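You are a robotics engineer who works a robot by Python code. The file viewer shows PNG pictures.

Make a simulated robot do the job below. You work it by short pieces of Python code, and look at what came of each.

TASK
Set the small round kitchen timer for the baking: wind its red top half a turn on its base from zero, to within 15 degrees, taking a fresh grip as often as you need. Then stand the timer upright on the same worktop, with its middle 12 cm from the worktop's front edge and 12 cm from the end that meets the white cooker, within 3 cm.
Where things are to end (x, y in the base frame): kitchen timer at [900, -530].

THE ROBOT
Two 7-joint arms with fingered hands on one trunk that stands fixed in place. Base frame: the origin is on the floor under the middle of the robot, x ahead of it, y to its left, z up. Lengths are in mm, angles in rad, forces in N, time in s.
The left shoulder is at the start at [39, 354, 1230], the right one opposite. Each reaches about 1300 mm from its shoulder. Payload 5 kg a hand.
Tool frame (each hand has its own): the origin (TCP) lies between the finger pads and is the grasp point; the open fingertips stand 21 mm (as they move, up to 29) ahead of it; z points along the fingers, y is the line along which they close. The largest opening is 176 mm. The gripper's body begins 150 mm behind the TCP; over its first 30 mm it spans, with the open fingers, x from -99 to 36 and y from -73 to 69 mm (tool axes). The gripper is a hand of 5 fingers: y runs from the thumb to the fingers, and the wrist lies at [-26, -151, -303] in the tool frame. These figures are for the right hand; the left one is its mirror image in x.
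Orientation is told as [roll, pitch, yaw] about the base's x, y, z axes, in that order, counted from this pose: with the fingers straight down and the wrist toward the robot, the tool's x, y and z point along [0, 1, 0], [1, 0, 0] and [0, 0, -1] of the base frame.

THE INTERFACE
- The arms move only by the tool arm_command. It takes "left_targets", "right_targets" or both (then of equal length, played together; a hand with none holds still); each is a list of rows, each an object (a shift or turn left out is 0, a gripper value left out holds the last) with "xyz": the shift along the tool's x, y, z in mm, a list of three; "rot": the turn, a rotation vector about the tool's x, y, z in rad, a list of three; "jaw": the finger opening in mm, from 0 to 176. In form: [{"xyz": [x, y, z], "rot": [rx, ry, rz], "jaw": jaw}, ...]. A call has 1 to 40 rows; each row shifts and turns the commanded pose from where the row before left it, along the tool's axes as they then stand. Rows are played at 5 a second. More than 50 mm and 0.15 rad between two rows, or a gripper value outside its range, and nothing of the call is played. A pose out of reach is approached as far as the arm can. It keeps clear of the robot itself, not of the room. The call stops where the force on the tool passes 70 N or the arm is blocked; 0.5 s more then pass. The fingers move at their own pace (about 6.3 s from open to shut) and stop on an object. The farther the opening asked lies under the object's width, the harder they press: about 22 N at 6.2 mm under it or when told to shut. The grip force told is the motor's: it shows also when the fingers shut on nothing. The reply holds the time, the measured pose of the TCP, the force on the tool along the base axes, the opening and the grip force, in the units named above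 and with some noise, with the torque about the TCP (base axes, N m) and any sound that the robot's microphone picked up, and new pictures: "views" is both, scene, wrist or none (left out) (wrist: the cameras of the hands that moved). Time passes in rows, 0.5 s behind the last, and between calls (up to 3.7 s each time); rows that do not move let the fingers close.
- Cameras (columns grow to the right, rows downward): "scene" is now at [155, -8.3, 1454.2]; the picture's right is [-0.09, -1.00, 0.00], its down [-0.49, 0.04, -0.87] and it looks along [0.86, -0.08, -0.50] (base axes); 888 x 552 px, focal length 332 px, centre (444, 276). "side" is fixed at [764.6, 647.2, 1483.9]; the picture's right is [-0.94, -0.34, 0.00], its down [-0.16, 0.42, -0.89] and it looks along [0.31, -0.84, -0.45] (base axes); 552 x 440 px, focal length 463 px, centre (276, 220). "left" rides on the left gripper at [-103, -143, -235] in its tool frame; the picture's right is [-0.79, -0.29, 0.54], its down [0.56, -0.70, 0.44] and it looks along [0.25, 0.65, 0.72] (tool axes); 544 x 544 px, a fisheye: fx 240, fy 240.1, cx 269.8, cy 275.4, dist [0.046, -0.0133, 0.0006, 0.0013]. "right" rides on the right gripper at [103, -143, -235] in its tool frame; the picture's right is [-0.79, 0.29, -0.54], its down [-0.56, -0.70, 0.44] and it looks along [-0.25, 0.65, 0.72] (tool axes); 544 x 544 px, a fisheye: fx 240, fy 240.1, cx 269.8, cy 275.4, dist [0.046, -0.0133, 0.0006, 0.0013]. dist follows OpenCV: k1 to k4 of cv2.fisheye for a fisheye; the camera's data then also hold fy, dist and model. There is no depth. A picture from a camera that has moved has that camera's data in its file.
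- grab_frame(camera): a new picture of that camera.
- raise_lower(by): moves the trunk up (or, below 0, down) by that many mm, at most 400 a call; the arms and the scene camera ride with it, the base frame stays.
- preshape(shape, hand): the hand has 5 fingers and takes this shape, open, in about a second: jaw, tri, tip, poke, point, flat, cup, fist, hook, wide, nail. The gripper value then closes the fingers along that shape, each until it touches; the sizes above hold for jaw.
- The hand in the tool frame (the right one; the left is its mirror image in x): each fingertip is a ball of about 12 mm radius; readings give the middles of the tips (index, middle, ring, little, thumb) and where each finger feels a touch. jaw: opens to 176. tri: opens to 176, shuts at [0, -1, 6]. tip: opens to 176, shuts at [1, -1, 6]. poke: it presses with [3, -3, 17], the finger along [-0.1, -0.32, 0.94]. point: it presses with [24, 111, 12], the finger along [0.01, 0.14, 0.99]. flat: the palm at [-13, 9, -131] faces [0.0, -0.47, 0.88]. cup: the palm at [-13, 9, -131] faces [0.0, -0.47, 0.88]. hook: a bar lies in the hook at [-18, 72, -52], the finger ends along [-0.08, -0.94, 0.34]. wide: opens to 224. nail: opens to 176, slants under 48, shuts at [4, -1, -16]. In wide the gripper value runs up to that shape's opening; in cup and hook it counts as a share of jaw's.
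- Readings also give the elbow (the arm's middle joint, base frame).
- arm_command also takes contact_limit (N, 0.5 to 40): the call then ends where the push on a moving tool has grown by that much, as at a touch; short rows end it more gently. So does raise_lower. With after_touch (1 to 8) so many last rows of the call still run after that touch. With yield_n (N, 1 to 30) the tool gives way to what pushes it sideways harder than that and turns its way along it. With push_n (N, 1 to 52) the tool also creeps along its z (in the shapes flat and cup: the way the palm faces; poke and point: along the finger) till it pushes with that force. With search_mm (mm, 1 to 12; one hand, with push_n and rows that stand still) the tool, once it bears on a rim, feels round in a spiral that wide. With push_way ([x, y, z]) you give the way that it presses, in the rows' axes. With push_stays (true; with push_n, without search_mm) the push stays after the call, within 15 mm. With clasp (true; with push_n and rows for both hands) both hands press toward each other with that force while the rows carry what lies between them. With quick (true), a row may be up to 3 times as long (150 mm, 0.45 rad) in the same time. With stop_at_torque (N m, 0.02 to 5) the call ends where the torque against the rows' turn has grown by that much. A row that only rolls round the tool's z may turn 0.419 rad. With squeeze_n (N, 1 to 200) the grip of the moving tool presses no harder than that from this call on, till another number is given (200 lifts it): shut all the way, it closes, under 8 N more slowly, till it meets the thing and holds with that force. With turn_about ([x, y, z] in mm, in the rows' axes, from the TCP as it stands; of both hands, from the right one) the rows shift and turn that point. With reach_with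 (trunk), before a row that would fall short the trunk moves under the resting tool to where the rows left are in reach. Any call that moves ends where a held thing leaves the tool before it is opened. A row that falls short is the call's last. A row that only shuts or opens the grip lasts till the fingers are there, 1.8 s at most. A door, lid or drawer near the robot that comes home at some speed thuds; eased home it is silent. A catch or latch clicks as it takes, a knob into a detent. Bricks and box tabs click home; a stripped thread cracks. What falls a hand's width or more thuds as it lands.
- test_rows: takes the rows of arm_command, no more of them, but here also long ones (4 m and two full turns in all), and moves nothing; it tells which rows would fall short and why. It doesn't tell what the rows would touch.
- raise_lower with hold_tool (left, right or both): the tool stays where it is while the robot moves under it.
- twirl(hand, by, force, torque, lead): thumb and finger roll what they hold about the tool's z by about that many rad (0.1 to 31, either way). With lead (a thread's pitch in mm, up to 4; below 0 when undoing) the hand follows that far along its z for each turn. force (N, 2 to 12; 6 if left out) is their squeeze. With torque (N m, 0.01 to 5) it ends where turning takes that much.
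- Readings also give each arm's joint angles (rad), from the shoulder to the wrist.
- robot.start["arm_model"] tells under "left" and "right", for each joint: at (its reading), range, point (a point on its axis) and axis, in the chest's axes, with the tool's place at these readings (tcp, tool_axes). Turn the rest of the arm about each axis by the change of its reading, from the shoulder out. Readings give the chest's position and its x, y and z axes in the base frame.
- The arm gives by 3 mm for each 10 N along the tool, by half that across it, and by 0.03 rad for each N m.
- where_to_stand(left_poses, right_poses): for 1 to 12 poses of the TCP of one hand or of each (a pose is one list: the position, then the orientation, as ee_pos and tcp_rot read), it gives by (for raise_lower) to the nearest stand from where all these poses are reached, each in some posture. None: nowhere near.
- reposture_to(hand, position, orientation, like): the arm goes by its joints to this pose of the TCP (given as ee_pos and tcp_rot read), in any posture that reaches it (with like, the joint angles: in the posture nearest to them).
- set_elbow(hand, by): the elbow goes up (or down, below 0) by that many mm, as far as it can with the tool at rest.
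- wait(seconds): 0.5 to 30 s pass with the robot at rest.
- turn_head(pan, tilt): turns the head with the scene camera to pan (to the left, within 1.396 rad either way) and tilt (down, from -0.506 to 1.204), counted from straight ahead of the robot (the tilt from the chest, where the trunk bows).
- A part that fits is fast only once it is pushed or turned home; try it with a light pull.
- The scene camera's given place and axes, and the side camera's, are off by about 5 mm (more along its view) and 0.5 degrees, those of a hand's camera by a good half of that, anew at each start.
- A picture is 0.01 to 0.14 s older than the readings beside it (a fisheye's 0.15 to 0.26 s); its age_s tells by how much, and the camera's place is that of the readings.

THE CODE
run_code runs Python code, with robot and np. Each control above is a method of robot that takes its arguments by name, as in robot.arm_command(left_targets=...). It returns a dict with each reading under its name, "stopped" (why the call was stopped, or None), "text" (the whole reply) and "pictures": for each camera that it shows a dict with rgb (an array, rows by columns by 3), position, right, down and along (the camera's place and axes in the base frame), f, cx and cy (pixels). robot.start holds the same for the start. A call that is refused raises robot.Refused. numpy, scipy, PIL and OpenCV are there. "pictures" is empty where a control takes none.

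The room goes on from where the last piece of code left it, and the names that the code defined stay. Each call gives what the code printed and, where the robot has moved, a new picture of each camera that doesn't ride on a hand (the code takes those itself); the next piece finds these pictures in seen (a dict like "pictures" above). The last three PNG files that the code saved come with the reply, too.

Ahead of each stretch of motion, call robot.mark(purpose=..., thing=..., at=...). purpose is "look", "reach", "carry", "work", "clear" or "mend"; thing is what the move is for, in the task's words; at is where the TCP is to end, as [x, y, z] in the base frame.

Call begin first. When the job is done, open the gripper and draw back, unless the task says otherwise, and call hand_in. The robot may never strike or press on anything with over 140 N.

Request:
begin()

```text
The code runs in /workdir/runs/start0.
time: 0.0
left_ee_pos: [662.8, 23.4, 1093.9]
left_tcp_rot: [0.001, -0.001, -0.001]
left_contact_force: [-0.8, 0.0, -0.7]
left_wrist_torque: [0.01, -0.03, 0.0]
left_width: 175.8
left_grip_force: 0.1
left_shape: jaw
left_fingertips: [[-11.0, 100.8, 6.4], [19.1, 100.4, 6.6], [48.8, 100.8, 0.4], [75.5, 97.9, -32.5], [0.5, -101.1, 3.5]]
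left_joint angles: [1.909, 0.389, -1.464, 2.025, -1.923, 1.686, -1.546]
left_elbow: [500.1, 508.4, 1359.2]
right_ee_pos: [646.2, -494.1, 1146.3]
right_tcp_rot: [-0.003, 0.0, 0.0]
right_contact_force: [1.2, 0.1, -0.4]
right_wrist_torque: [-0.01, 0.01, 0.03]
right_width: 175.7
right_grip_force: 0.0
right_shape: jaw
right_fingertips: [[11.1, 100.0, 6.3], [-18.8, 100.5, 6.5], [-48.0, 101.9, -0.1], [-74.8, 97.7, -32.5], [-0.1, -100.0, 3.8]]
right_joint angles: [1.138, 1.086, -0.375, 2.164, 1.229, -1.871, 0.726]
right_elbow: [266.8, -787.5, 1141.6]
trunk travel left (down, up): [-390.0, 411.0]
chest position: [37.8, 0.1, 1230.9]
chest axes: [[0.9959, 0.0, -0.09], [0.0, 1.0, 0.0], [0.09, 0.0, 0.9959]]
head pan, tilt: [-0.089, 0.506]
at 0 s; pictures: scene, side
```

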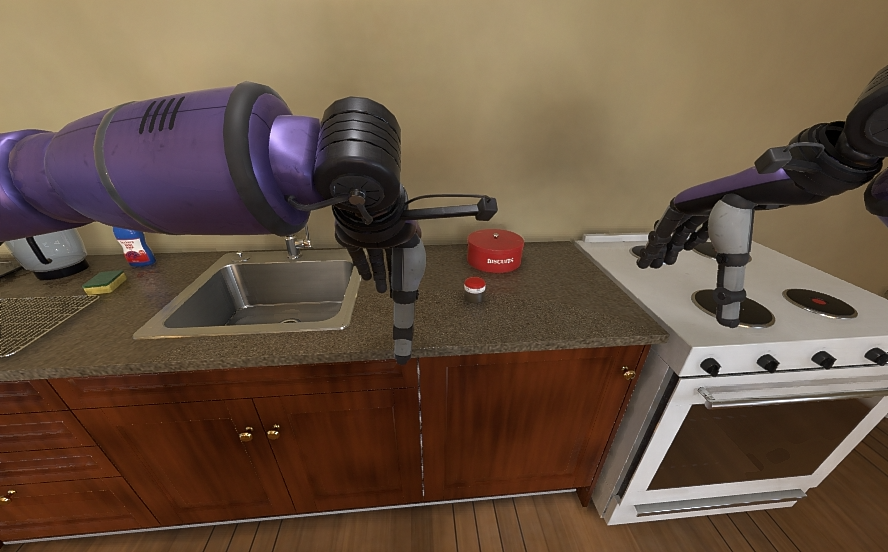

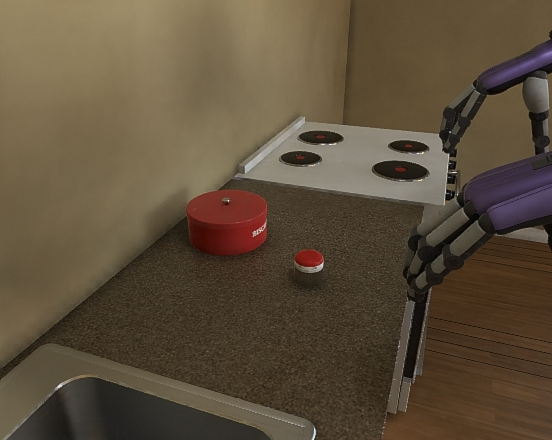

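```python
import numpy as np, cv2
from PIL import Image
print(robot.start.keys())
print(robot.start['arm_model'])
P={}
for c in ['scene','side','left','right']:
    r=robot.grab_frame(camera=c)
    P[c]=r['pictures'][c]
    print(c,{k:v for k,v in P[c].items() if k!='rgb'})
def crop(p,x,y,w,s,fn):
    im=Image.fromarray(p['rgb']).crop((x-w,y-w,x+w,y+w)).resize((2*w*s,2*w*s),Image.BICUBIC); im.save(fn); return im
a=crop(P['scene'],475,290,30,12,'a.png'); b=crop(P['side'],309,268,30,12,'b.png')
Image.fromarray(np.hstack([P['left']['rgb'],P['right']['rgb']])).save('c.png')
```

```text
dict_keys(['stopped', 'text', 'time', 'left_ee_pos', 'left_tcp_rot', 'left_contact_force', 'left_wrist_torque', 'left_width', 'left_grip_force', 'left_shape', 'left_fingertips', 'left_joint angles', 'left_elbow', 'right_ee_pos', 'right_tcp_rot', 'right_contact_force', 'right_wrist_torque', 'right_width', 'right_grip_force', 'right_shape', 'right_fingertips', 'right_joint angles', 'right_elbow', 'trunk travel left (down, up)', 'chest position', 'chest axes', 'head pan, tilt', 'pictures', 'arm_model'])
{'left': {'at': [1.90904, 0.38851, -1.46433, 2.02371, -1.92353, 1.68599, -1.54636], 'range': [[-1.15192, 2.96706], [-0.40143, 2.56563], [-2.56563, 2.56563], [0.03491, 2.51327], [-2.86234, 2.86234], [-2.00713, 2.00713], [-3.00197, 3.00197]], 'point': [[2.3, 268.4, -0.7], [2.3, 354.2, -0.7], [132.4, 410.9, 47.2], [447.5, 509.5, 167.3], [467.3, 360.7, 191.4], [437.4, 49.5, 212.4], [474.9, 49.6, 172.1]], 'axis': [[0.0, -1.0, 0.0], [-0.3453, 0.0, 0.9385], [-0.8686, -0.3788, -0.3196], [0.3812, -0.0984, -0.9193], [0.0953, 0.9932, -0.0668], [0.7313, -0.0243, 0.6816], [-0.6818, -0.0012, 0.7315]], 'slides': [False, False, False, False, False, False, False], 'tcp': [618.9, 23.6, -72.9], 'tool_axes': [[-0.0009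, 1.0, 0.0007], [0.9945, 0.0008, 0.1043], [0.1043, 0.0008, -0.9945]]}, 'right': {'at': [1.13743, 1.08507, -0.37594, 2.16351, 1.22889, -1.87134, 0.72641], 'range': [[-1.15192, 2.96706], [-0.40143, 2.56563], [-2.56563, 2.56563], [0.03491, 2.51327], [-2.86234, 2.86234], [-2.00713, 2.00713], [-3.00197, 3.00197]], 'point': [[2.3, -268.3, -0.6], [2.3, -354.1, -0.6], [66.2, -486.5, -29.1], [240.0, -789.2, -69.1], [314.3, -718.9, 43.3], [415.0, -519.5, 263.1], [452.5, -519.6, 222.8]], 'axis': [[0.0, -1.0, 0.0], [-0.4068, 0.0, -0.9135], [0.4265, -0.8843, -0.1899], [-0.6022, -0.4343, 0.6699], [0.3216, 0.6361, 0.7014], [0.4866, -0.7464, 0.4539], [0.6807, -0.0018, -0.7326]], 'slides': [False, False, False, False, False, False, False], 'tcp': [596.1, -494.0, -22.6], 'tool_axes': [[0.0, 1.0, -0.0024], [0.9947, 0.0002, 0.1027], [0.1027, -0.0024, -0.9947]]}}
scene {'position': array([ 155. ,   -8.3, 1454.2]), 'right': array([-0.0884, -0.9961,  0.0012]), 'down': array([-0.495 ,  0.0428, -0.8678]), 'along': array([ 0.8644, -0.0773, -0.4969]), 'f': 332.2, 'cx': 444.0, 'cy': 276.0, 'age_s': 0.022}
side {'position': array([ 764.6,  647.2, 1483.9]), 'right': array([-0.9386, -0.345 ,  0.    ]), 'down': array([-0.1556,  0.4234, -0.8925]), 'along': array([ 0.3079, -0.8377, -0.4511]), 'f': 462.8, 'cx': 276.0, 'cy': 220.0, 'age_s': 0.019}
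left {'position': array([ 520.3,  -79.9, 1327.9]), 'right': array([-0.2874, -0.7912, -0.5398]), 'down': array([-0.7024,  0.5572, -0.4428]), 'along': array([ 0.6511,  0.252 , -0.7159]), 'f': 240.0, 'cx': 269.8, 'cy': 275.4, 'fy': 240.1, 'dist': array([ 0.046 , -0.0133,  0.0006,  0.0013]), 'model': 'fisheye', 'age_s': 0.248}
right {'position': array([ 502.7, -390.4, 1379.9]), 'right': array([ 0.2882, -0.7895,  0.5418]), 'down': array([-0.7032, -0.5585, -0.4399]), 'along': array([ 0.6499, -0.2543, -0.7162]), 'f': 240.0, 'cx': 269.8, 'cy': 275.4, 'fy': 240.1, 'dist': array([ 0.046 , -0.0133,  0.0006,  0.0013]), 'model': 'fisheye', 'age_s': 0.225}
at 0 s; pictures: a.png, b.png, c.png
```

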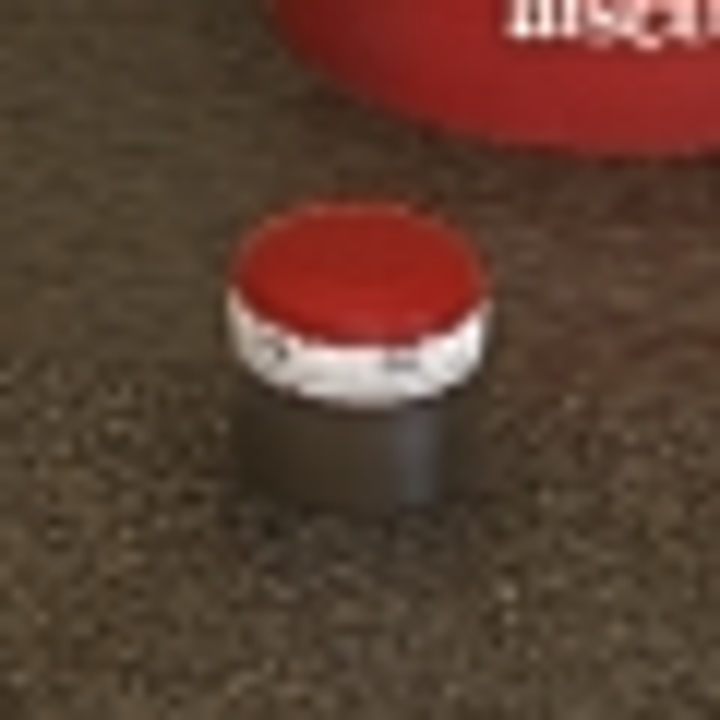

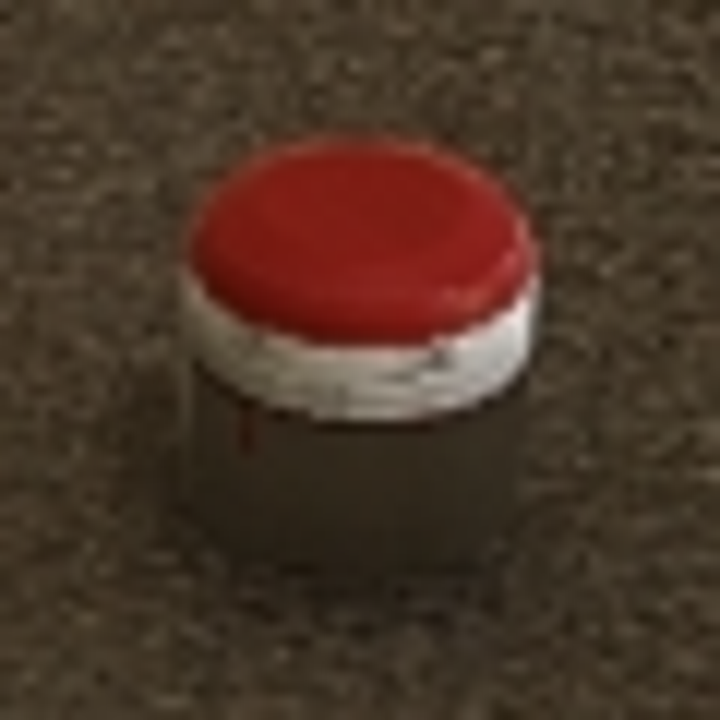

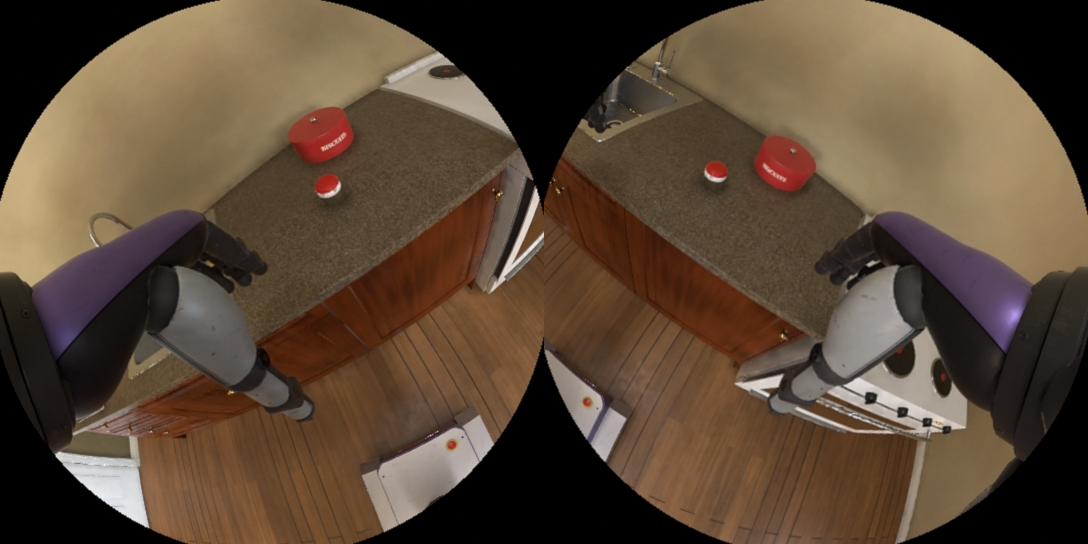

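```python
def ray(p,u,v):
    if p.get('model')=='fisheye':
        K=np.array([[p['f'],0,p['cx']],[0,p['fy'],p['cy']],[0,0,1]])
        n=cv2.fisheye.undistortPoints(np.array([[[u,v]]],float),K,np.array(p['dist']))[0,0]
    else: n=[(u-p['cx'])/p['f'],(v-p['cy'])/p['f']]
    d=n[0]*np.array(p['right'])+n[1]*np.array(p['down'])+np.array(p['along'])
    return np.array(p['position'],float),d/np.linalg.norm(d)
def proj(p,X):
    X=np.atleast_2d(X)-p['position']
    c=np.stack([X@p['right'],X@p['down'],X@p['along']],1)
    if p.get('model')=='fisheye':
        r=np.hypot(c[:,0],c[:,1]); th=np.arctan2(r,c[:,2]); k=p['dist']
        td=th*(1+k[0]*th**2+k[1]*th**4+k[2]*th**6+k[3]*th**8)
        return np.stack([p['cx']+p['f']*td*c[:,0]/r,p['cy']+p['fy']*td*c[:,1]/r],1)
    return np.stack([p['cx']+p['f']*c[:,0]/c[:,2],p['cy']+p['f']*c[:,1]/c[:,2]],1)
def tri(rs):
    A=np.zeros((3,3));b=np.zeros(3)
    for o,d in rs:
        M=np.eye(3)-np.outer(d,d);A+=M;b+=M@o
    X=np.linalg.solve(A,b)
    return X,[round(float(np.linalg.norm(np.cross(X-o,d))),1) for o,d in rs]
def onz(p,u,v,z):
    o,d=ray(p,u,v);return o+d*(z-o[2])/d[2]
def avg(c,n=12):
    ps=[robot.grab_frame(camera=c)['pictures'][c] for i in range(n)]
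    p=dict(ps[-1]);p['rgb']=np.mean([q['rgb'] for q in ps],0).round().astype(np.uint8);return p
def redc(p,x,y,w=14):
    im=p['rgb'][y-w:y+w,x-w:x+w].astype(float)
    m=(im[...,0]>2*im[...,1])&(im[...,0]>80)
    v,u=np.nonzero(m);return u.mean()+x-w,v.mean()+y-w,u.max()-u.min()+1,m.sum()
cs={c:redc(P[c],*xy) for c,xy in dict(scene=(475,287),side=(309,260),left=(328,184),right=(716-544,170)).items()}
print(cs)
for off in (0,.5):
    print(tri([ray(P[c],cs[c][0]+off,cs[c][1]+off) for c in cs]))
a=crop(P['left'],328,190,25,14,'a.png'); b=crop(P['right'],172,176,25,14,'b.png')
# worktop corner
print(tri([ray(P['scene'],668,334),ray(P['side'],424,205),ray(P['left'],519,147)]))
print(tri([ray(P['scene'],573,241),ray(P['side'],232,178),ray(P['left'],380,89)]))
print(tri([ray(P['scene'],348,327),ray(P['side'],314,422),ray(P['right'],598-544,141)]))
```

```text
{'scene': (np.float64(474.6943005181347), np.float64(282.44559585492226), np.int64(20), np.int64(193)), 'side': (np.float64(308.81029810298105), np.float64(257.9728997289973), np.int64(28), np.int64(369)), 'left': (np.float64(325.8353293413174), np.float64(183.1377245508982), np.int64(23), np.int64(334)), 'right': (np.float64(172.50950570342206), np.float64(168.98859315589354), np.int64(22), np.int64(263))}
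(array([ 991.65545189, -174.96523359,  958.18868686]), [10.0, 4.0, 4.7, 2.1])
(array([ 991.39517061, -176.16637803,  956.66249499]), [10.0, 3.8, 4.7, 3.1])
(array([ 778.48243211, -650.76770273,  904.10419481]), [9.8, 9.8, 0.9])
(array([1408.1995851 , -676.31245244,  891.9458474 ]), [12.7, 10.8, 2.1])
(array([873.27265054, 182.19948721, 905.70351087]), [6.2, 4.1, 3.4])
at 0 s; pictures: a.png, b.png
```

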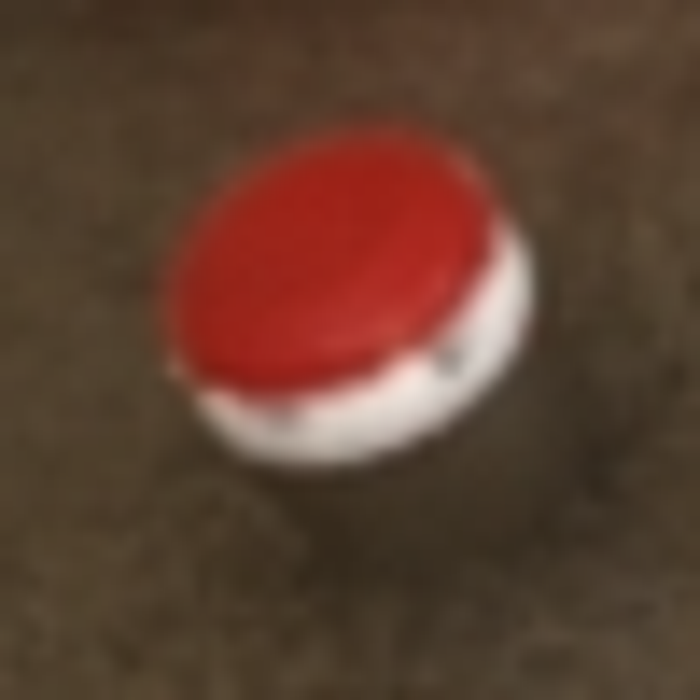

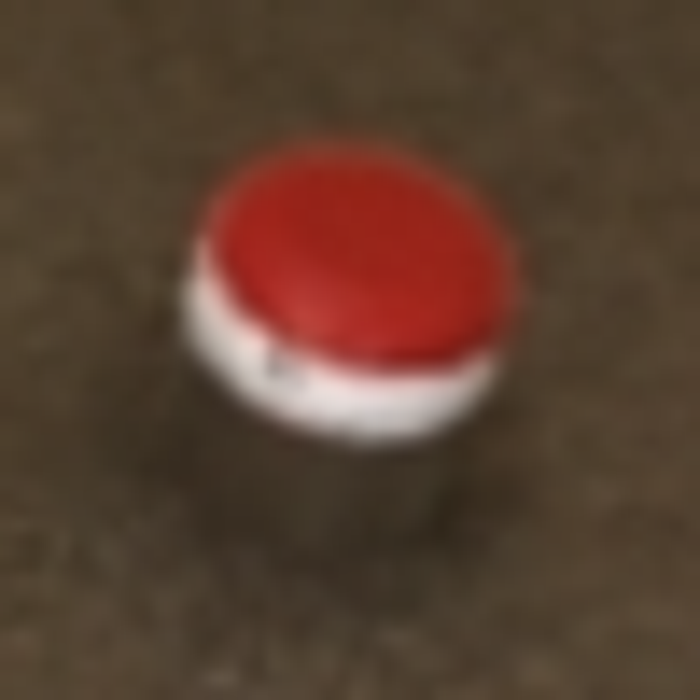

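```python
A={c:avg(c,10) for c in ['scene','side','left','right']}
def circ(c,r,z,n=120):
    t=np.linspace(0,2*np.pi,n);return np.stack([c[0]+r*np.cos(t),c[1]+r*np.sin(t),np.full(n,z)],1)
def overlay(p,x,y,w,s,curves,shift=(0,0),gamma=0.6):
    im=p['rgb'][y-w:y+w,x-w:x+w].astype(float)/255
    im=(im**gamma*255).astype(np.uint8)
    im=cv2.resize(im,None,fx=s,fy=s,interpolation=cv2.INTER_CUBIC)
    for C in curves:
        uv=(proj(p,C)+shift-[x-w,y-w]+0.5)*s-0.5
        for q in uv: cv2.circle(im,(int(round(q[0])),int(round(q[1]))),1,(0,255,0),-1)
    return im
ims=[overlay(A['side'],309,268,25,14,[]),overlay(A['scene'],475,290,25,14,[])]
Image.fromarray(np.hstack(ims)).save('a.png')
ims=[overlay(A['left'],328,190,25,14,[]),overlay(A['right'],172,176,25,14,[])]
Image.fromarray(np.hstack(ims)).save('b.png')
print('knob',tri([ray(P['scene'],495,235),ray(P['side'],226,201),ray(P['left'],313,120),ray(P['right'],793-544,151)]))
for u,v in [(187,208),(267,205)]: print(onz(P['side'],u,v,975))
```

```text
knob (array([1241.5323946 , -291.78148227, 1001.98853657]), [11.7, 5.6, 4.7, 1.5])
[1350.17102562 -283.09839331  975.        ]
[1163.83379639 -371.04383181  975.        ]
at 0 s; pictures: a.png, b.png
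```

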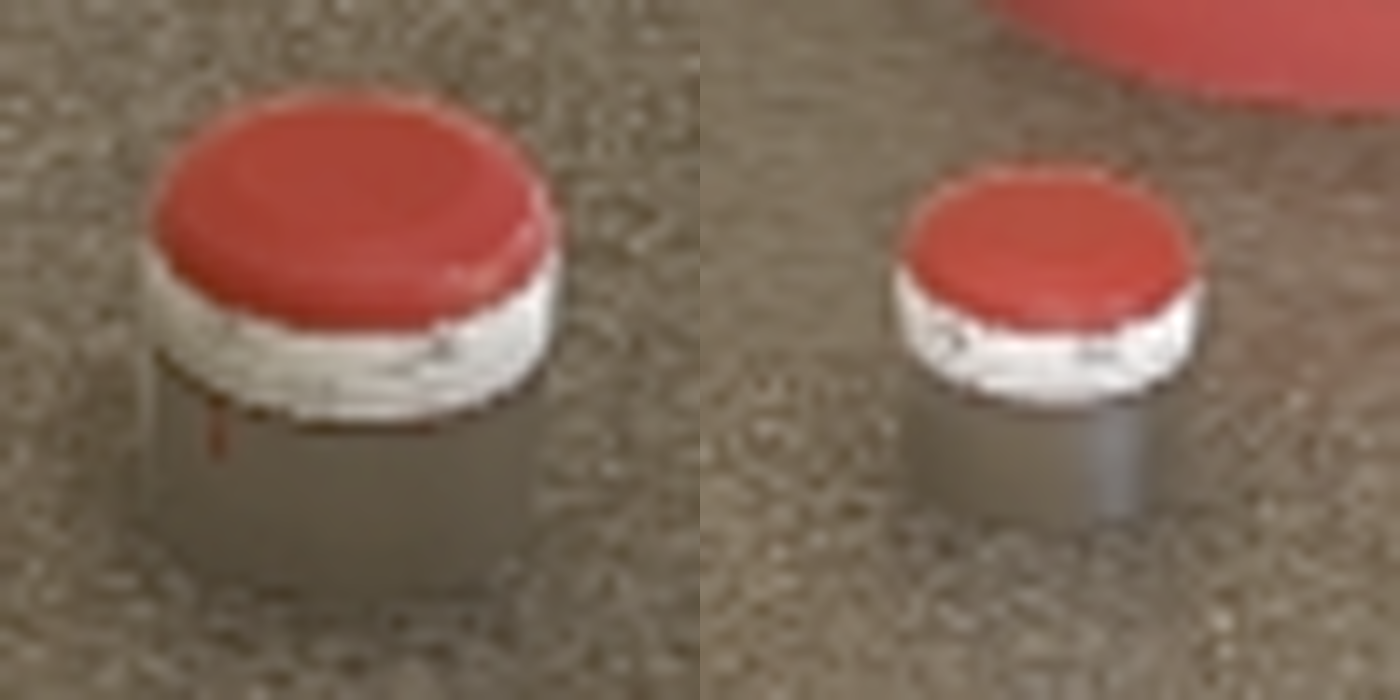

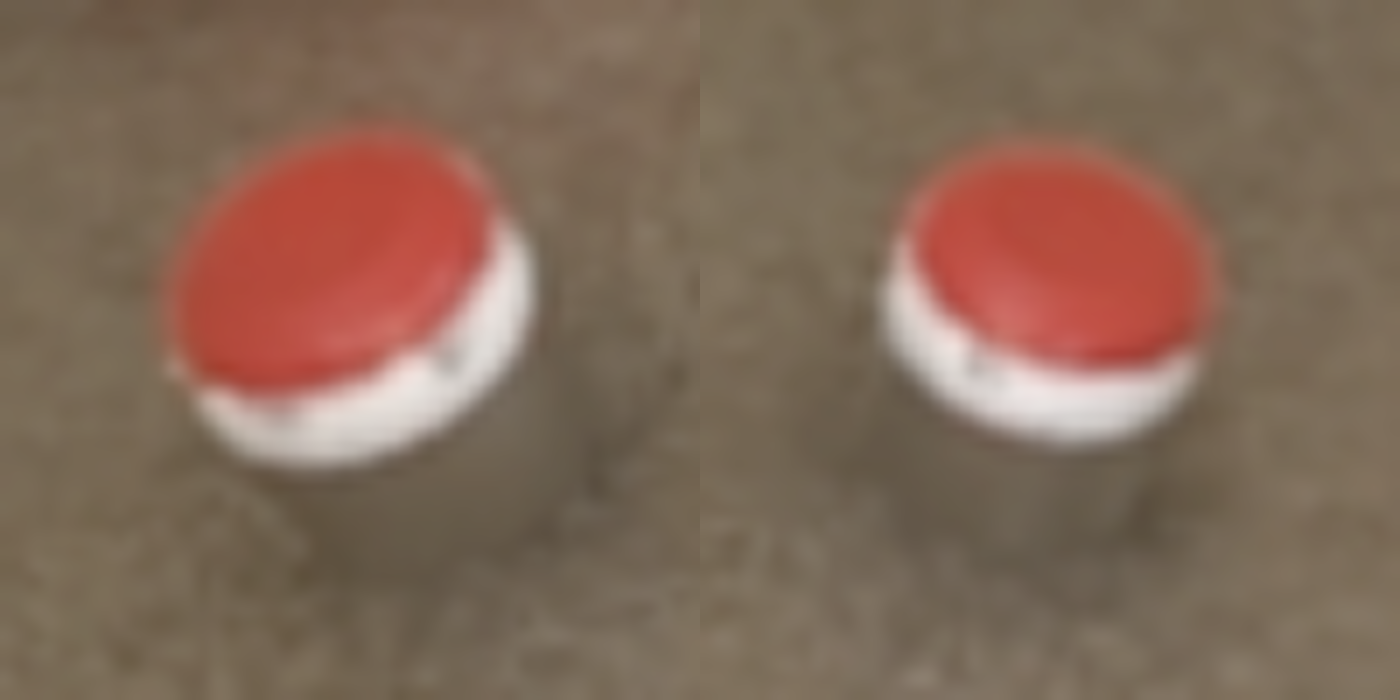

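```python
from scipy.spatial.transform import Rotation as Ro, Slerp
R0=np.array([[0,1,0],[1,0,0],[0,0,-1.]]).T
def Rrpy(rpy): return Ro.from_euler('xyz',rpy).as_matrix()@R0
def rpyR(R): return Ro.from_matrix(R@R0.T).as_euler('xyz')
def Rdown(deg): return Rrpy([0,0,np.radians(deg)])
def Rside(head,up=0):
    h=np.radians(head);u=np.radians(up)
    z=np.array([np.cos(h)*np.cos(u),np.sin(h)*np.cos(u),np.sin(u)]); y=np.array([-np.sin(h),np.cos(h),0]); x=np.cross(y,z)
    return np.stack([x,y,z],1)
def pose(r,h): return np.array(r[h+'_ee_pos'],float),Rrpy(r[h+'_tcp_rot'])
def rows_from(start,poses,jaws=None):
    p,R=start;out=[]
    for i,(q,Q) in enumerate(poses):
        d=dict(xyz=(R.T@(np.array(q,float)-p)).tolist(),rot=Ro.from_matrix(R.T@Q).as_rotvec().tolist())
        if jaws is not None and jaws[i] is not None: d['jaw']=float(jaws[i])
        out.append(d);p,R=np.array(q,float),Q
    return out
S=robot.start
print(Rside(-60,10).round(2))
T0=np.array([991,-176,952.])
for W,ps in [((900,-200,1110),100),((900,-200,1110),110),((950,-200,1110),110),((950,-250,1110),100)]:
    W=np.array(W,float)
    seq=[(T0+[0,0,70],Rdown(20)),(T0,Rdown(20)),(T0+[0,0,50],Rdown(20)),(W,Rdown(ps))]+[(W,Rdown(ps-a)) for a in range(30,211,30)]+[((900,-530,1000),Rdown(0)),((900,-530,952),Rdown(0))]
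    r=robot.test_rows(right_targets=rows_from(pose(S,'right'),seq))
    print(W,ps,r['text'])
    RL=Rside(-60,10);B=W-[0,0,37]
    r=robot.test_rows(left_targets=rows_from(pose(S,'left'),[(B-RL[:,2]*80,RL),(B,RL)]))
    print('L',r['text'])
```

```text
[[ 0.09  0.87  0.49]
 [-0.15  0.5  -0.85]
 [-0.98  0.    0.17]]
[ 900. -200. 1110.] 100 every row is in reach
right fingertips at the last pose, as now bent (base frame): [[997.0, -519.0, 946.0], [997.0, -549.0, 945.0], [998.0, -578.0, 952.0], [995.0, -605.0, 984.0], [796.0, -530.0, 948.0]]
L left hand would fall short: row 1, 2 (row 1: joint 5 at its end (1 is at the shoulder); short by 100.0 mm and 0.716 rad; another posture of the arm reaches the last pose; with reach_with the robot looks for a place from which the rows are in reach)
left fingertips at the last pose, as now bent (base frame): [[987.0, -152.0, 1085.0], [990.0, -158.0, 1056.0], [990.0, -156.0, 1026.0], [974.0, -134.0, 994.0], [813.0, -253.0, 1074.0]]
[ 900. -200. 1110.] 110 every row is in reach
right fingertips at the last pose, as now bent (base frame): [[997.0, -519.0, 946.0], [997.0, -549.0, 945.0], [998.0, -578.0, 952.0], [995.0, -605.0, 984.0], [796.0, -530.0, 948.0]]
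L left hand would fall short: row 1, 2 (row 1: joint 5 at its end (1 is at the shoulder); short by 100.0 mm and 0.716 rad; another posture of the arm reaches the last pose; with reach_with the robot looks for a place from which the rows are in reach)
left fingertips at the last pose, as now bent (base frame): [[987.0, -152.0, 1085.0], [990.0, -158.0, 1056.0], [990.0, -156.0, 1026.0], [974.0, -134.0, 994.0], [813.0, -253.0, 1074.0]]
[ 950. -200. 1110.] 110 right hand would fall short: row 4, 5, 11 (row 4: the arm is stretched; short by 21.0 mm and 0.279 rad; another posture of the arm reaches the last pose; with reach_with the robot looks for a place from which the rows are in reach)
right fingertips at the last pose, as now bent (base frame): [[997.0, -519.0, 946.0], [997.0, -549.0, 945.0], [998.0, -578.0, 952.0], [995.0, -605.0, 984.0], [796.0, -530.0, 948.0]]
L left hand would fall short: row 1, 2 (row 1: joint 5 at its end (1 is at the shoulder); short by 114.0 mm and 0.698 rad; another posture of the arm reaches the last pose; with reach_with the robot looks for a place from which the rows are in reach)
left fingertips at the last pose, as now bent (base frame): [[1037.0, -152.0, 1085.0], [1040.0, -158.0, 1056.0], [1040.0, -155.0, 1026.0], [1024.0, -134.0, 994.0], [863.0, -253.0, 1074.0]]
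[ 950. -250. 1110.] 100 right hand would fall short: row 4, 11 (row 4: the arm is stretched; short by 11.0 mm and 0.122 rad; another posture of the arm reaches the last pose; with reach_with the robot looks for a place from which the rows are in reach)
right fingertips at the last pose, as now bent (base frame): [[997.0, -519.0, 946.0], [997.0, -549.0, 945.0], [998.0, -578.0, 952.0], [995.0, -605.0, 984.0], [796.0, -530.0, 948.0]]
L left hand would fall short: row 1, 2 (row 1: joint 5 at its end (1 is at the shoulder); short by 128.0 mm and 0.716 rad; another posture of the arm reaches the last pose; with reach_with the robot looks for a place from which the rows are in reach)
left fingertips at the last pose, as now bent (base frame): [[1038.0, -202.0, 1085.0], [1041.0, -208.0, 1056.0], [1041.0, -205.0, 1026.0], [1025.0, -184.0, 994.0], [864.0, -303.0, 1074.0]]
at 0 s; pictures: scene, side
```

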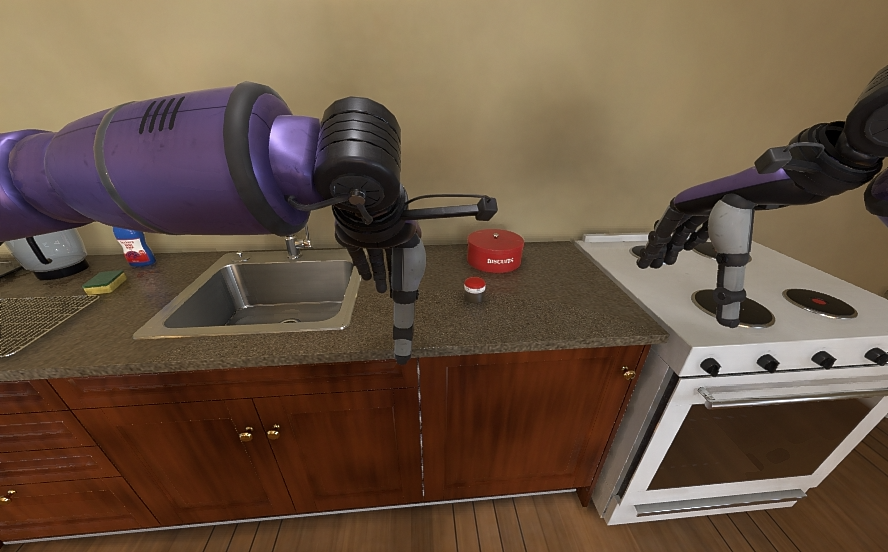

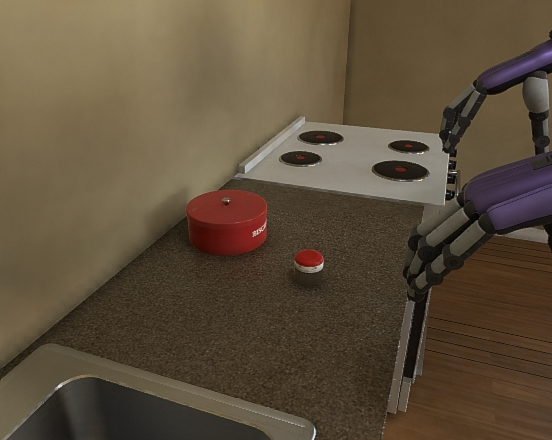

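```python
from scipy.optimize import least_squares
AM=S['arm_model']
def fk(h,q,r=S):
    m=AM[h];R=np.eye(3);t=np.zeros(3);pts=[]
    for i in range(7):
        p=np.array(m['point'][i]);a=np.array(m['axis'][i]);a=a/np.linalg.norm(a)
        pts.append(R@p+t)
        Q=Ro.from_rotvec(a*(q[i]-m['at'][i])).as_matrix()
        t=t+R@(p-Q@p);R=R@Q
    C=np.array(r['chest axes']).T;c=np.array(r['chest position'])
    return C@(R@np.array(m['tcp'])+t)+c, C@R@np.array(m['tool_axes']).T, np.array([C@p+c for p in pts])
def ik(h,p,R,q0,w=0.5):
    lo,hi=np.array(AM[h]['range']).T
    def f(q):
        a,B,_=fk(h,q);return np.r_[a-p,300*Ro.from_matrix(B@R.T).as_rotvec(),w*(q-q0)]
    s=least_squares(f,np.clip(q0,lo+1e-3,hi-1e-3),bounds=(lo,hi));return s.x,np.linalg.norm(s.fun[:6])
np.set_printoptions(precision=2,suppress=True,linewidth=160)
qL=np.array(S['left_joint angles']);qR=np.array(S['right_joint angles'])
print(fk('left',qL))
def interp(a,b,n):
    sl=Slerp([0,1],Ro.from_matrix([a[1],b[1]]))
    return [(np.array(a[0])*(1-s)+np.array(b[0])*s,sl(s).as_matrix()) for s in np.linspace(0,1,n+1)[1:]]
W=np.array([900,-200,1110.]);B=W-[0,0,37]
for head,up in [(-60,10),(-60,0),(-75,0),(-90,0),(-90,10),(-105,10)]:
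    RL=Rside(head,up);q=qL.copy();print(head,up)
    seq=interp(pose(S,'left'),(B-RL[:,2]*80,RL),10)+[(B,RL)]
    for i,(p,R) in enumerate(seq):
        q,e=ik('left',p,R,q)
        if i%2==0: print('  ',q,round(e,1),fk('left',q)[2][3],fk('left',q)[2][5])
    print(robot.test_rows(left_targets=rows_from(pose(S,'left'),seq))['text'][:200])
```

```text
(array([ 647.03,   23.79, 1102.54]), array([[-0.  ,  1.  ,  0.01],
       [ 1.  ,  0.  ,  0.  ],
       [ 0.  ,  0.01, -1.  ]]), array([[  40.03,  268.5 , 1230.  ],
       [  40.03,  354.3 , 1230.  ],
       [ 173.88,  411.07, 1265.98],
       [ 498.45,  509.83, 1357.21],
       [ 520.21,  361.02, 1379.44],
       [ 492.06,   49.84, 1403.05],
       [ 525.76,   49.91, 1359.53]]))
-60 10
   [ 1.83  0.45 -1.45  2.03 -2.03  1.56 -1.47] 0.0 [ 497.08  536.72 1321.37] [ 516.3    78.23 1377.48]
   [ 1.68  0.54 -1.41  2.1  -2.29  1.36 -1.24] 0.0 [ 487.07  578.58 1249.55] [ 523.61  122.61 1316.57]
   [ 1.47  0.57 -1.37  2.12 -2.64  1.18 -0.97] 0.0 [ 473.25  594.42 1157.99] [ 532.15  141.75 1231.14]
   [ 0.73  0.24 -0.66  2.02 -2.86  1.05 -1.47] 29.2 [361.48 453.06 859.27] [ 571.74  156.81 1145.19]
   [ 0.3  -0.4  -0.23  1.86 -2.86  0.64 -2.15] 14.5 [177.86 151.66 793.57] [ 578.25   96.32 1017.94]
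   [ 0.44 -0.4  -0.3   1.54 -2.86  0.29 -1.98] 27.0 [233.73 149.28 816.51] [642.79   4.63 976.08]
left hand would fall short: row 7, 8, 9, 10, 11 (row 7: joint 5 at its end (1 is at the shoulder); short by 24.0 mm and 0.175 rad; another posture of the arm reaches the last pose; with reach_with the
-60 0
   [ 1.84  0.44 -1.45  2.02 -2.02  1.58 -1.48] 0.0 [ 498.27  531.62 1325.41] [ 517.52   73.04 1380.84]
   [ 1.71  0.51 -1.42  2.07 -2.24  1.4  -1.27] 0.0 [ 492.28  565.91 1264.84] [ 526.78  109.69 1331.23]
   [ 1.54  0.54 -1.39  2.09 -2.54  1.25 -1.02] 0.0 [ 484.7   580.42 1189.21] [ 535.87  126.63 1261.3 ]
   [ 1.57  0.53 -1.59  2.05 -2.86  1.06 -0.53] 4.9 [ 487.25  576.61 1196.89] [ 550.24  118.78 1184.38]
   [ 2.34 -0.18 -2.57  1.94 -2.86  1.15  1.01] 47.9 [ 435.42  243.48 1516.19] [ 537.11   30.51 1118.68]
   [ 2.18 -0.3  -2.57  1.65 -2.86  1.16  1.1 ] 37.4 [ 461.17  187.8  1443.16] [ 594.18  -52.73 1071.45]
left hand would fall short: row 7, 8, 9, 10, 11 (row 7: joint 5 at its end (1 is at the shoulder); short by 3.0 mm and 0.017 rad; another posture of the arm reaches the last pose; with reach_with the 
-75 0
   [ 1.84  0.44 -1.45  2.   -2.    1.56 -1.52] 0.0 [ 497.21  535.62 1322.93] [ 526.39   78.24 1383.69]
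   [ 1.7   0.54 -1.39  2.02 -2.16  1.33 -1.38] 0.0 [ 486.83  578.06 1258.81] [ 554.01  127.63 1338.41]
   [ 1.52  0.59 -1.34  2.01 -2.37  1.08 -1.22] 0.0 [ 473.1   600.8  1182.87] [ 580.88  159.83 1270.4 ]
   [ 1.29  0.57 -1.24  1.95 -2.65  0.85 -1.02] 0.0 [ 456.26  594.42 1089.93] [ 608.66  168.68 1186.07]
   [ 0.89  0.37 -0.88  1.82 -2.86  0.66 -1.11] 0.0 [401.12 506.11 918.39] [ 638.91  150.38 1093.43]
   [ 0.68 -0.06 -0.57  1.58 -2.86  0.54 -1.54] 0.0 [348.9  305.5  839.18] [ 676.08   53.33 1046.74]
every row is in reach
left fingertips at the last pose, as now bent (base frame): [[997.0, -179.0, 1084.0], [997.0, -180.0, 1054.0], [997.0, -173.0, 1025.0], [985.0, -142.0, 998.0], [803.0, -229.0, 10
-90 0
   [ 1.83  0.45 -1.44  1.99 -1.98  1.54 -1.56] 0.0 [ 496.63  538.16 1320.77] [ 535.57   82.21 1386.53]
   [ 1.68  0.55 -1.37  1.97 -2.06  1.27 -1.51] 0.0 [ 484.37  583.44 1254.18] [ 583.09  141.08 1345.34]
   [ 1.51  0.6  -1.3   1.91 -2.15  0.96 -1.46] 0.0 [ 469.63  606.57 1181.71] [ 630.6   184.22 1278.89]
   [ 1.33  0.59 -1.23  1.8  -2.23  0.64 -1.41] 0.0 [ 457.26  601.13 1105.41] [ 678.09  204.59 1193.29]
   [ 1.17  0.5  -1.16  1.62 -2.25  0.3  -1.4 ] 0.0 [ 450.22  563.39 1033.66] [ 725.55  197.37 1096.51]
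   [ 1.08  0.28 -1.09  1.43 -2.34  0.19 -1.4 ] 0.0 [461.77 458.76 981.51] [ 749.27  102.65 1046.74]
every row is in reach
left fingertips at the last pose, as now bent (base frame): [[999.0, -205.0, 1084.0], [999.0, -206.0, 1054.0], [1000.0, -199.0, 1025.0], [997.0, -167.0, 998.0], [798.0, -203.0, 1
-90 10
   [ 1.82  0.46 -1.44  1.99 -1.98  1.53 -1.55] 0.0 [ 495.46  542.89 1316.82] [ 535.57   87.22 1383.82]
   [ 1.65  0.57 -1.36  1.98 -2.09  1.22 -1.49] 0.0 [ 478.78  594.95 1240.72] [ 583.1   153.99 1332.41]
   [ 1.45  0.63 -1.29  1.92 -2.19  0.87 -1.43] 0.0 [ 458.82  618.76 1157.85] [ 630.61  199.77 1250.94]
   [ 1.23  0.59 -1.2   1.79 -2.29  0.52 -1.36] 0.0 [ 442.17  605.11 1069.05] [ 678.1   215.54 1148.4 ]
   [ 1.07  0.47 -1.13  1.58 -2.3   0.14 -1.35] 0.0 [434.11 552.16 993.18] [ 725.55  195.9  1036.34]
   [ 1.01  0.24 -1.07  1.37 -2.34  0.   -1.37] 0.0 [447.32 441.   952.29] [749.27  93.49 994.59]
every row is in reach
left fingertips at the last pose, as now bent (base frame): [[999.0, -203.0, 1085.0], [999.0, -209.0, 1056.0], [1000.0, -207.0, 1026.0], [997.0, -180.0, 994.0], [798.0, -203.0, 1
-105 10
   [ 1.82  0.46 -1.43  1.97 -1.96  1.51 -1.59] 0.0 [ 495.48  543.65 1315.06] [ 545.5    89.72 1387.01]
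   [ 1.65  0.57 -1.34  1.91 -1.97  1.18 -1.63] 0.0 [ 480.09  592.65 1237.78] [ 614.99  162.42 1339.96]
   [ 1.45  0.6  -1.26  1.78 -1.9   0.83 -1.74] 0.0 [ 465.35  608.26 1158.35] [ 685.41  214.56 1259.83]
   [ 1.24  0.53 -1.13  1.58 -1.62  0.55 -2.05] 0.0 [ 457.09  579.34 1068.93] [ 754.44  236.11 1155.6 ]
   [ 0.98  0.28 -0.78  1.28 -1.21  0.59 -2.64] 0.0 [439.19 467.43 950.  ] [ 819.91  220.8  1039.2 ]
   [ 0.94  0.05 -0.67  1.1  -1.11  0.6  -2.85] 0.0 [437.55 356.39 925.86] [830.37 122.5  994.52]
every row is in reach
left fingertips at the last pose, as now bent (base frame): [[994.0, -228.0, 1085.0], [993.0, -234.0, 1056.0], [994.0, -233.0, 1026.0], [998.0, -206.0, 994.0], [800.0, -177.0, 10
at 0 s; pictures: scene, side
```

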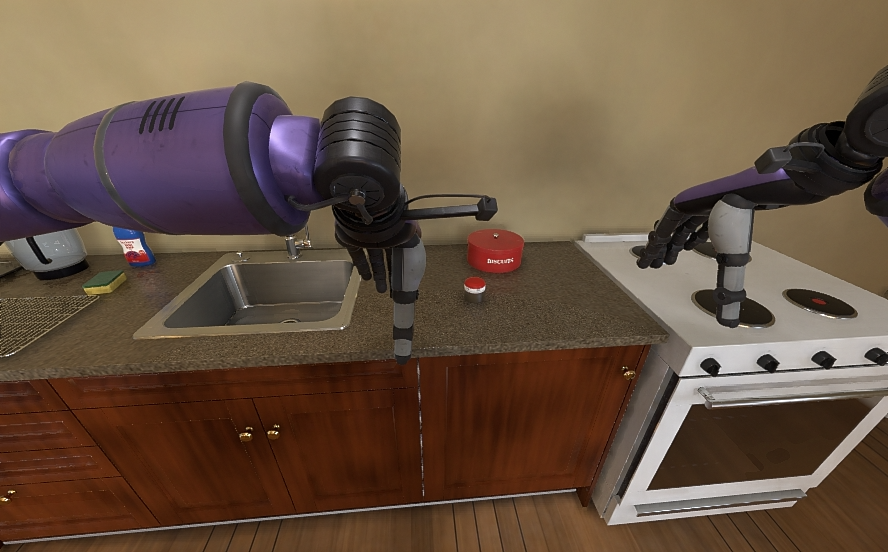

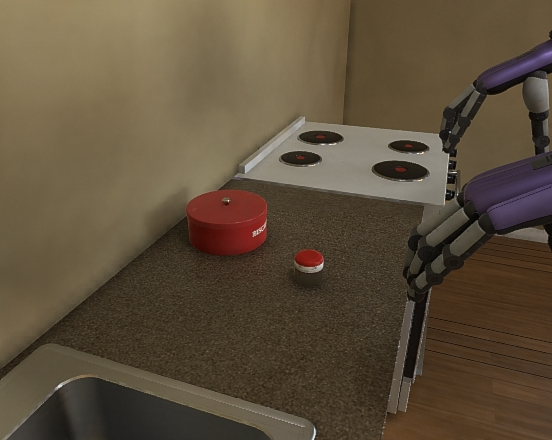

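```python
robot.mark(purpose="reach",thing="kitchen timer",at=[991,-176,952])
r=robot.preshape(shape='tri',hand='right')
r=robot.preshape(shape='tip',hand='left')
print(r['text'])
L=robot.grab_frame(camera='left')['pictures']['left'];Rr=robot.grab_frame(camera='right')['pictures']['right']
Image.fromarray(np.hstack([L['rgb'],Rr['rgb']])).save('c.png')
```

```text
time: 1.8
left_ee_pos: [661.4, 25.7, 1094.5]
left_tcp_rot: [0.004, -0.001, 0.003]
left_contact_force: [-0.2, -0.2, -0.1]
left_wrist_torque: [0.04, -0.05, 0.01]
left_width: 168.7
left_grip_force: 0.0
left_shape: tip
left_fingertips: [[-0.4, 100.1, 5.1], [16.1, -6.1, -74.8], [43.6, -14.0, -89.2], [64.2, -15.9, -100.5], [0.5, -101.1, 3.5]]
left_joint angles: [1.909, 0.387, -1.464, 2.023, -1.922, 1.688, -1.546]
left_elbow: [498.6, 505.4, 1358.4]
right_ee_pos: [644.1, -495.1, 1144.6]
right_tcp_rot: [-0.005, 0.003, 0.001]
right_contact_force: [0.6, 0.0, -0.3]
right_wrist_torque: [-0.01, -0.03, -0.01]
right_width: 174.1
right_grip_force: 0.1
right_shape: tri
right_fingertips: [[15.8, 98.1, 5.8], [-15.0, 99.9, 7.7], [-43.5, -12.6, -97.3], [-64.4, -14.4, -107.2], [0.5, -102.0, 4.6]]
right_joint angles: [1.138, 1.084, -0.377, 2.164, 1.229, -1.873, 0.726]
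right_elbow: [270.4, -788.6, 1139.6]
trunk travel left (down, up): [-390.0, 411.0]
chest position: [37.5, 0.0, 1230.9]
chest axes: [[0.996, 0.0, -0.0898], [0.0, 1.0, 0.0001], [0.0898, -0.0001, 0.996]]
head pan, tilt: [-0.089, 0.506]
at 4 s; pictures: scene, side, c.png
```

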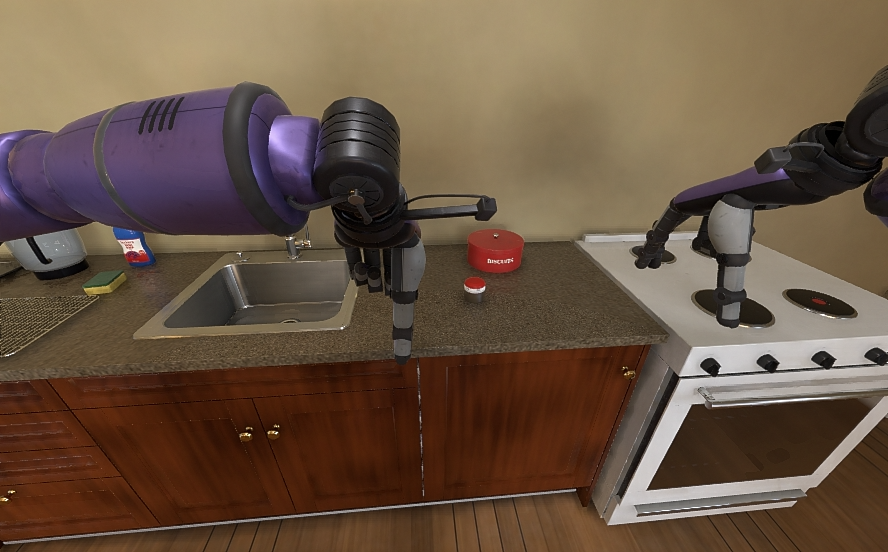

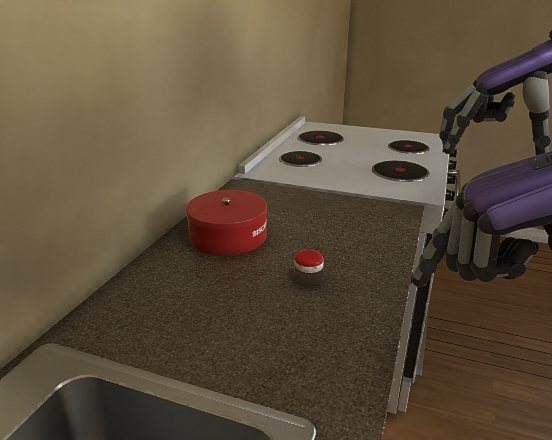

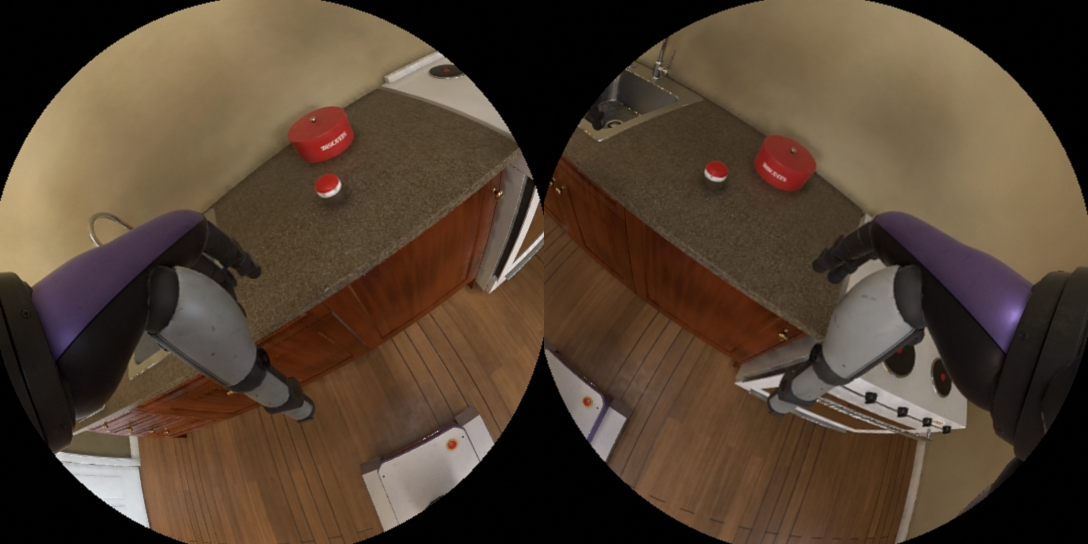

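```python
cmd={'left':(np.array([662.,24.5,1094.2]),Rdown(0)),'right':(np.array([645.,-494.6,1145.4]),Rdown(0))}
def ease(n):
    t=np.linspace(0,1,n+1)[1:];return 0.5-0.5*np.cos(np.pi*t)
def path(a,b,n,ctrl=(),rs=None):
    sl=Slerp([0,1],Ro.from_matrix([a[1],b[1]]));out=[]
    for s in ease(n):
        pts=[np.array(x,float) for x in (a[0],*ctrl,b[0])]
        while len(pts)>1: pts=[pts[i]*(1-s)+pts[i+1]*s for i in range(len(pts)-1)]
        out.append((pts[0],sl(float(np.clip(rs(s) if rs else s,0,1))).as_matrix()))
    return out
def brief(r):
    print('t',r['time'],'stopped',r['stopped'],[l for l in r['text'].split('\n') if 'sound' in l or 'hear' in l])
    for h in ('left','right'):
        print(h,*[f"{k[len(h)+1:]}={r[k]}" for k in r if k.startswith(h+'_')])
def go(left=None,right=None,lj=None,rj=None,test=False,**kw):
    a={}
    for h,ps,j in (('left',left,lj),('right',right,rj)):
        if ps is not None:
            js=j if isinstance(j,(list,tuple,np.ndarray)) else [j]*len(ps)
            a[h+'_targets']=rows_from(cmd[h],ps,js)
    if test:
        for k,v in a.items(): print(k,max(np.linalg.norm(x['xyz']) for x in v),max(np.linalg.norm(x['rot']) for x in v))
        t=robot.test_rows(**a)['text'];print(t);return t.startswith('every row')
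    r=robot.arm_command(**a,**kw)
    for h,ps in (('left',left),('right',right)):
        if ps is not None: cmd[h]=ps[-1] if not r['stopped'] else pose(r,h)
    brief(r);return r
W=np.array([900,-200,1125.]);RL=Rside(-95,5);B=W-[0,0,37]
pr=path(cmd['right'],(np.array([991,-176,1000.]),Rdown(35)),20,ctrl=[(940,-225,1100)])
pl=path(cmd['left'],(B-RL[:,2]*190,RL),20,ctrl=[(760,30,1100)])
if go(pl,pr,100,100,test=True):
    robot.mark(purpose="reach",thing="kitchen timer",at=[991,-176,1000])
    r=go(pl,pr,100,100)
    A1={c:avg(c,6) for c in ['scene','side','left','right']}
    Image.fromarray(np.hstack([A1['left']['rgb'],A1['right']['rgb']])).save('c.png')
```

```text
left_targets 20.896796035981286 0.1298254616917588
right_targets 44.12356069790249 0.04778018837459007
every row is in reach
left fingertips at the last pose, as now bent (base frame): [[1015.0, -25.0, 1072.0], [917.0, 69.0, 1048.0], [911.0, 82.0, 1019.0], [910.0, 91.0, 998.0], [814.0, -7.0, 1072.0]]
right fingertips at the last pose, as now bent (base frame): [[1062.0, -107.0, 993.0], [1080.0, -131.0, 992.0], [1004.0, -219.0, 1097.0], [1015.0, -236.0, 1108.0], [906.0, -234.0, 996.0]]
t 11.4 stopped None []
left ee_pos=[914.8, -11.4, 1072.4] tcp_rot=[-1.659, -0.003, -0.086] contact_force=[-1.1, -0.2, 0.4] wrist_torque=[0.05, 0.0, 0.03] width=99.0 grip_force=0.1 shape=tip fingertips=[[0.1, 62.2, 6.8], [15.5, -6.0, -83.8], [42.7, -11.6, -97.2], [64.0, -14.0, -107.7], [0.2, -64.3, 4.7]] joint angles=[0.906, 0.452, -0.78, 1.457, -1.122, 0.403, -2.639] elbow=[394.1, 549.4, 939.9]
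right ee_pos=[989.0, -176.9, 1000.4] tcp_rot=[-0.004, 0.004, 0.609] contact_force=[-1.5, 0.2, 0.7] wrist_torque=[0.0, -0.07, -0.01] width=99.8 grip_force=0.0 shape=tri fingertips=[[14.8, 62.1, 7.2], [-15.5, 62.3, 6.7], [-42.4, -13.0, -97.0], [-63.2, -14.1, -108.0], [-0.2, -63.7, 4.9]] joint angles=[1.367, 0.358, -0.827, 1.215, 1.03, -1.386, 0.014] elbow=[504.0, -500.9, 1124.1]
at 11 s; pictures: scene, side, c.png
```

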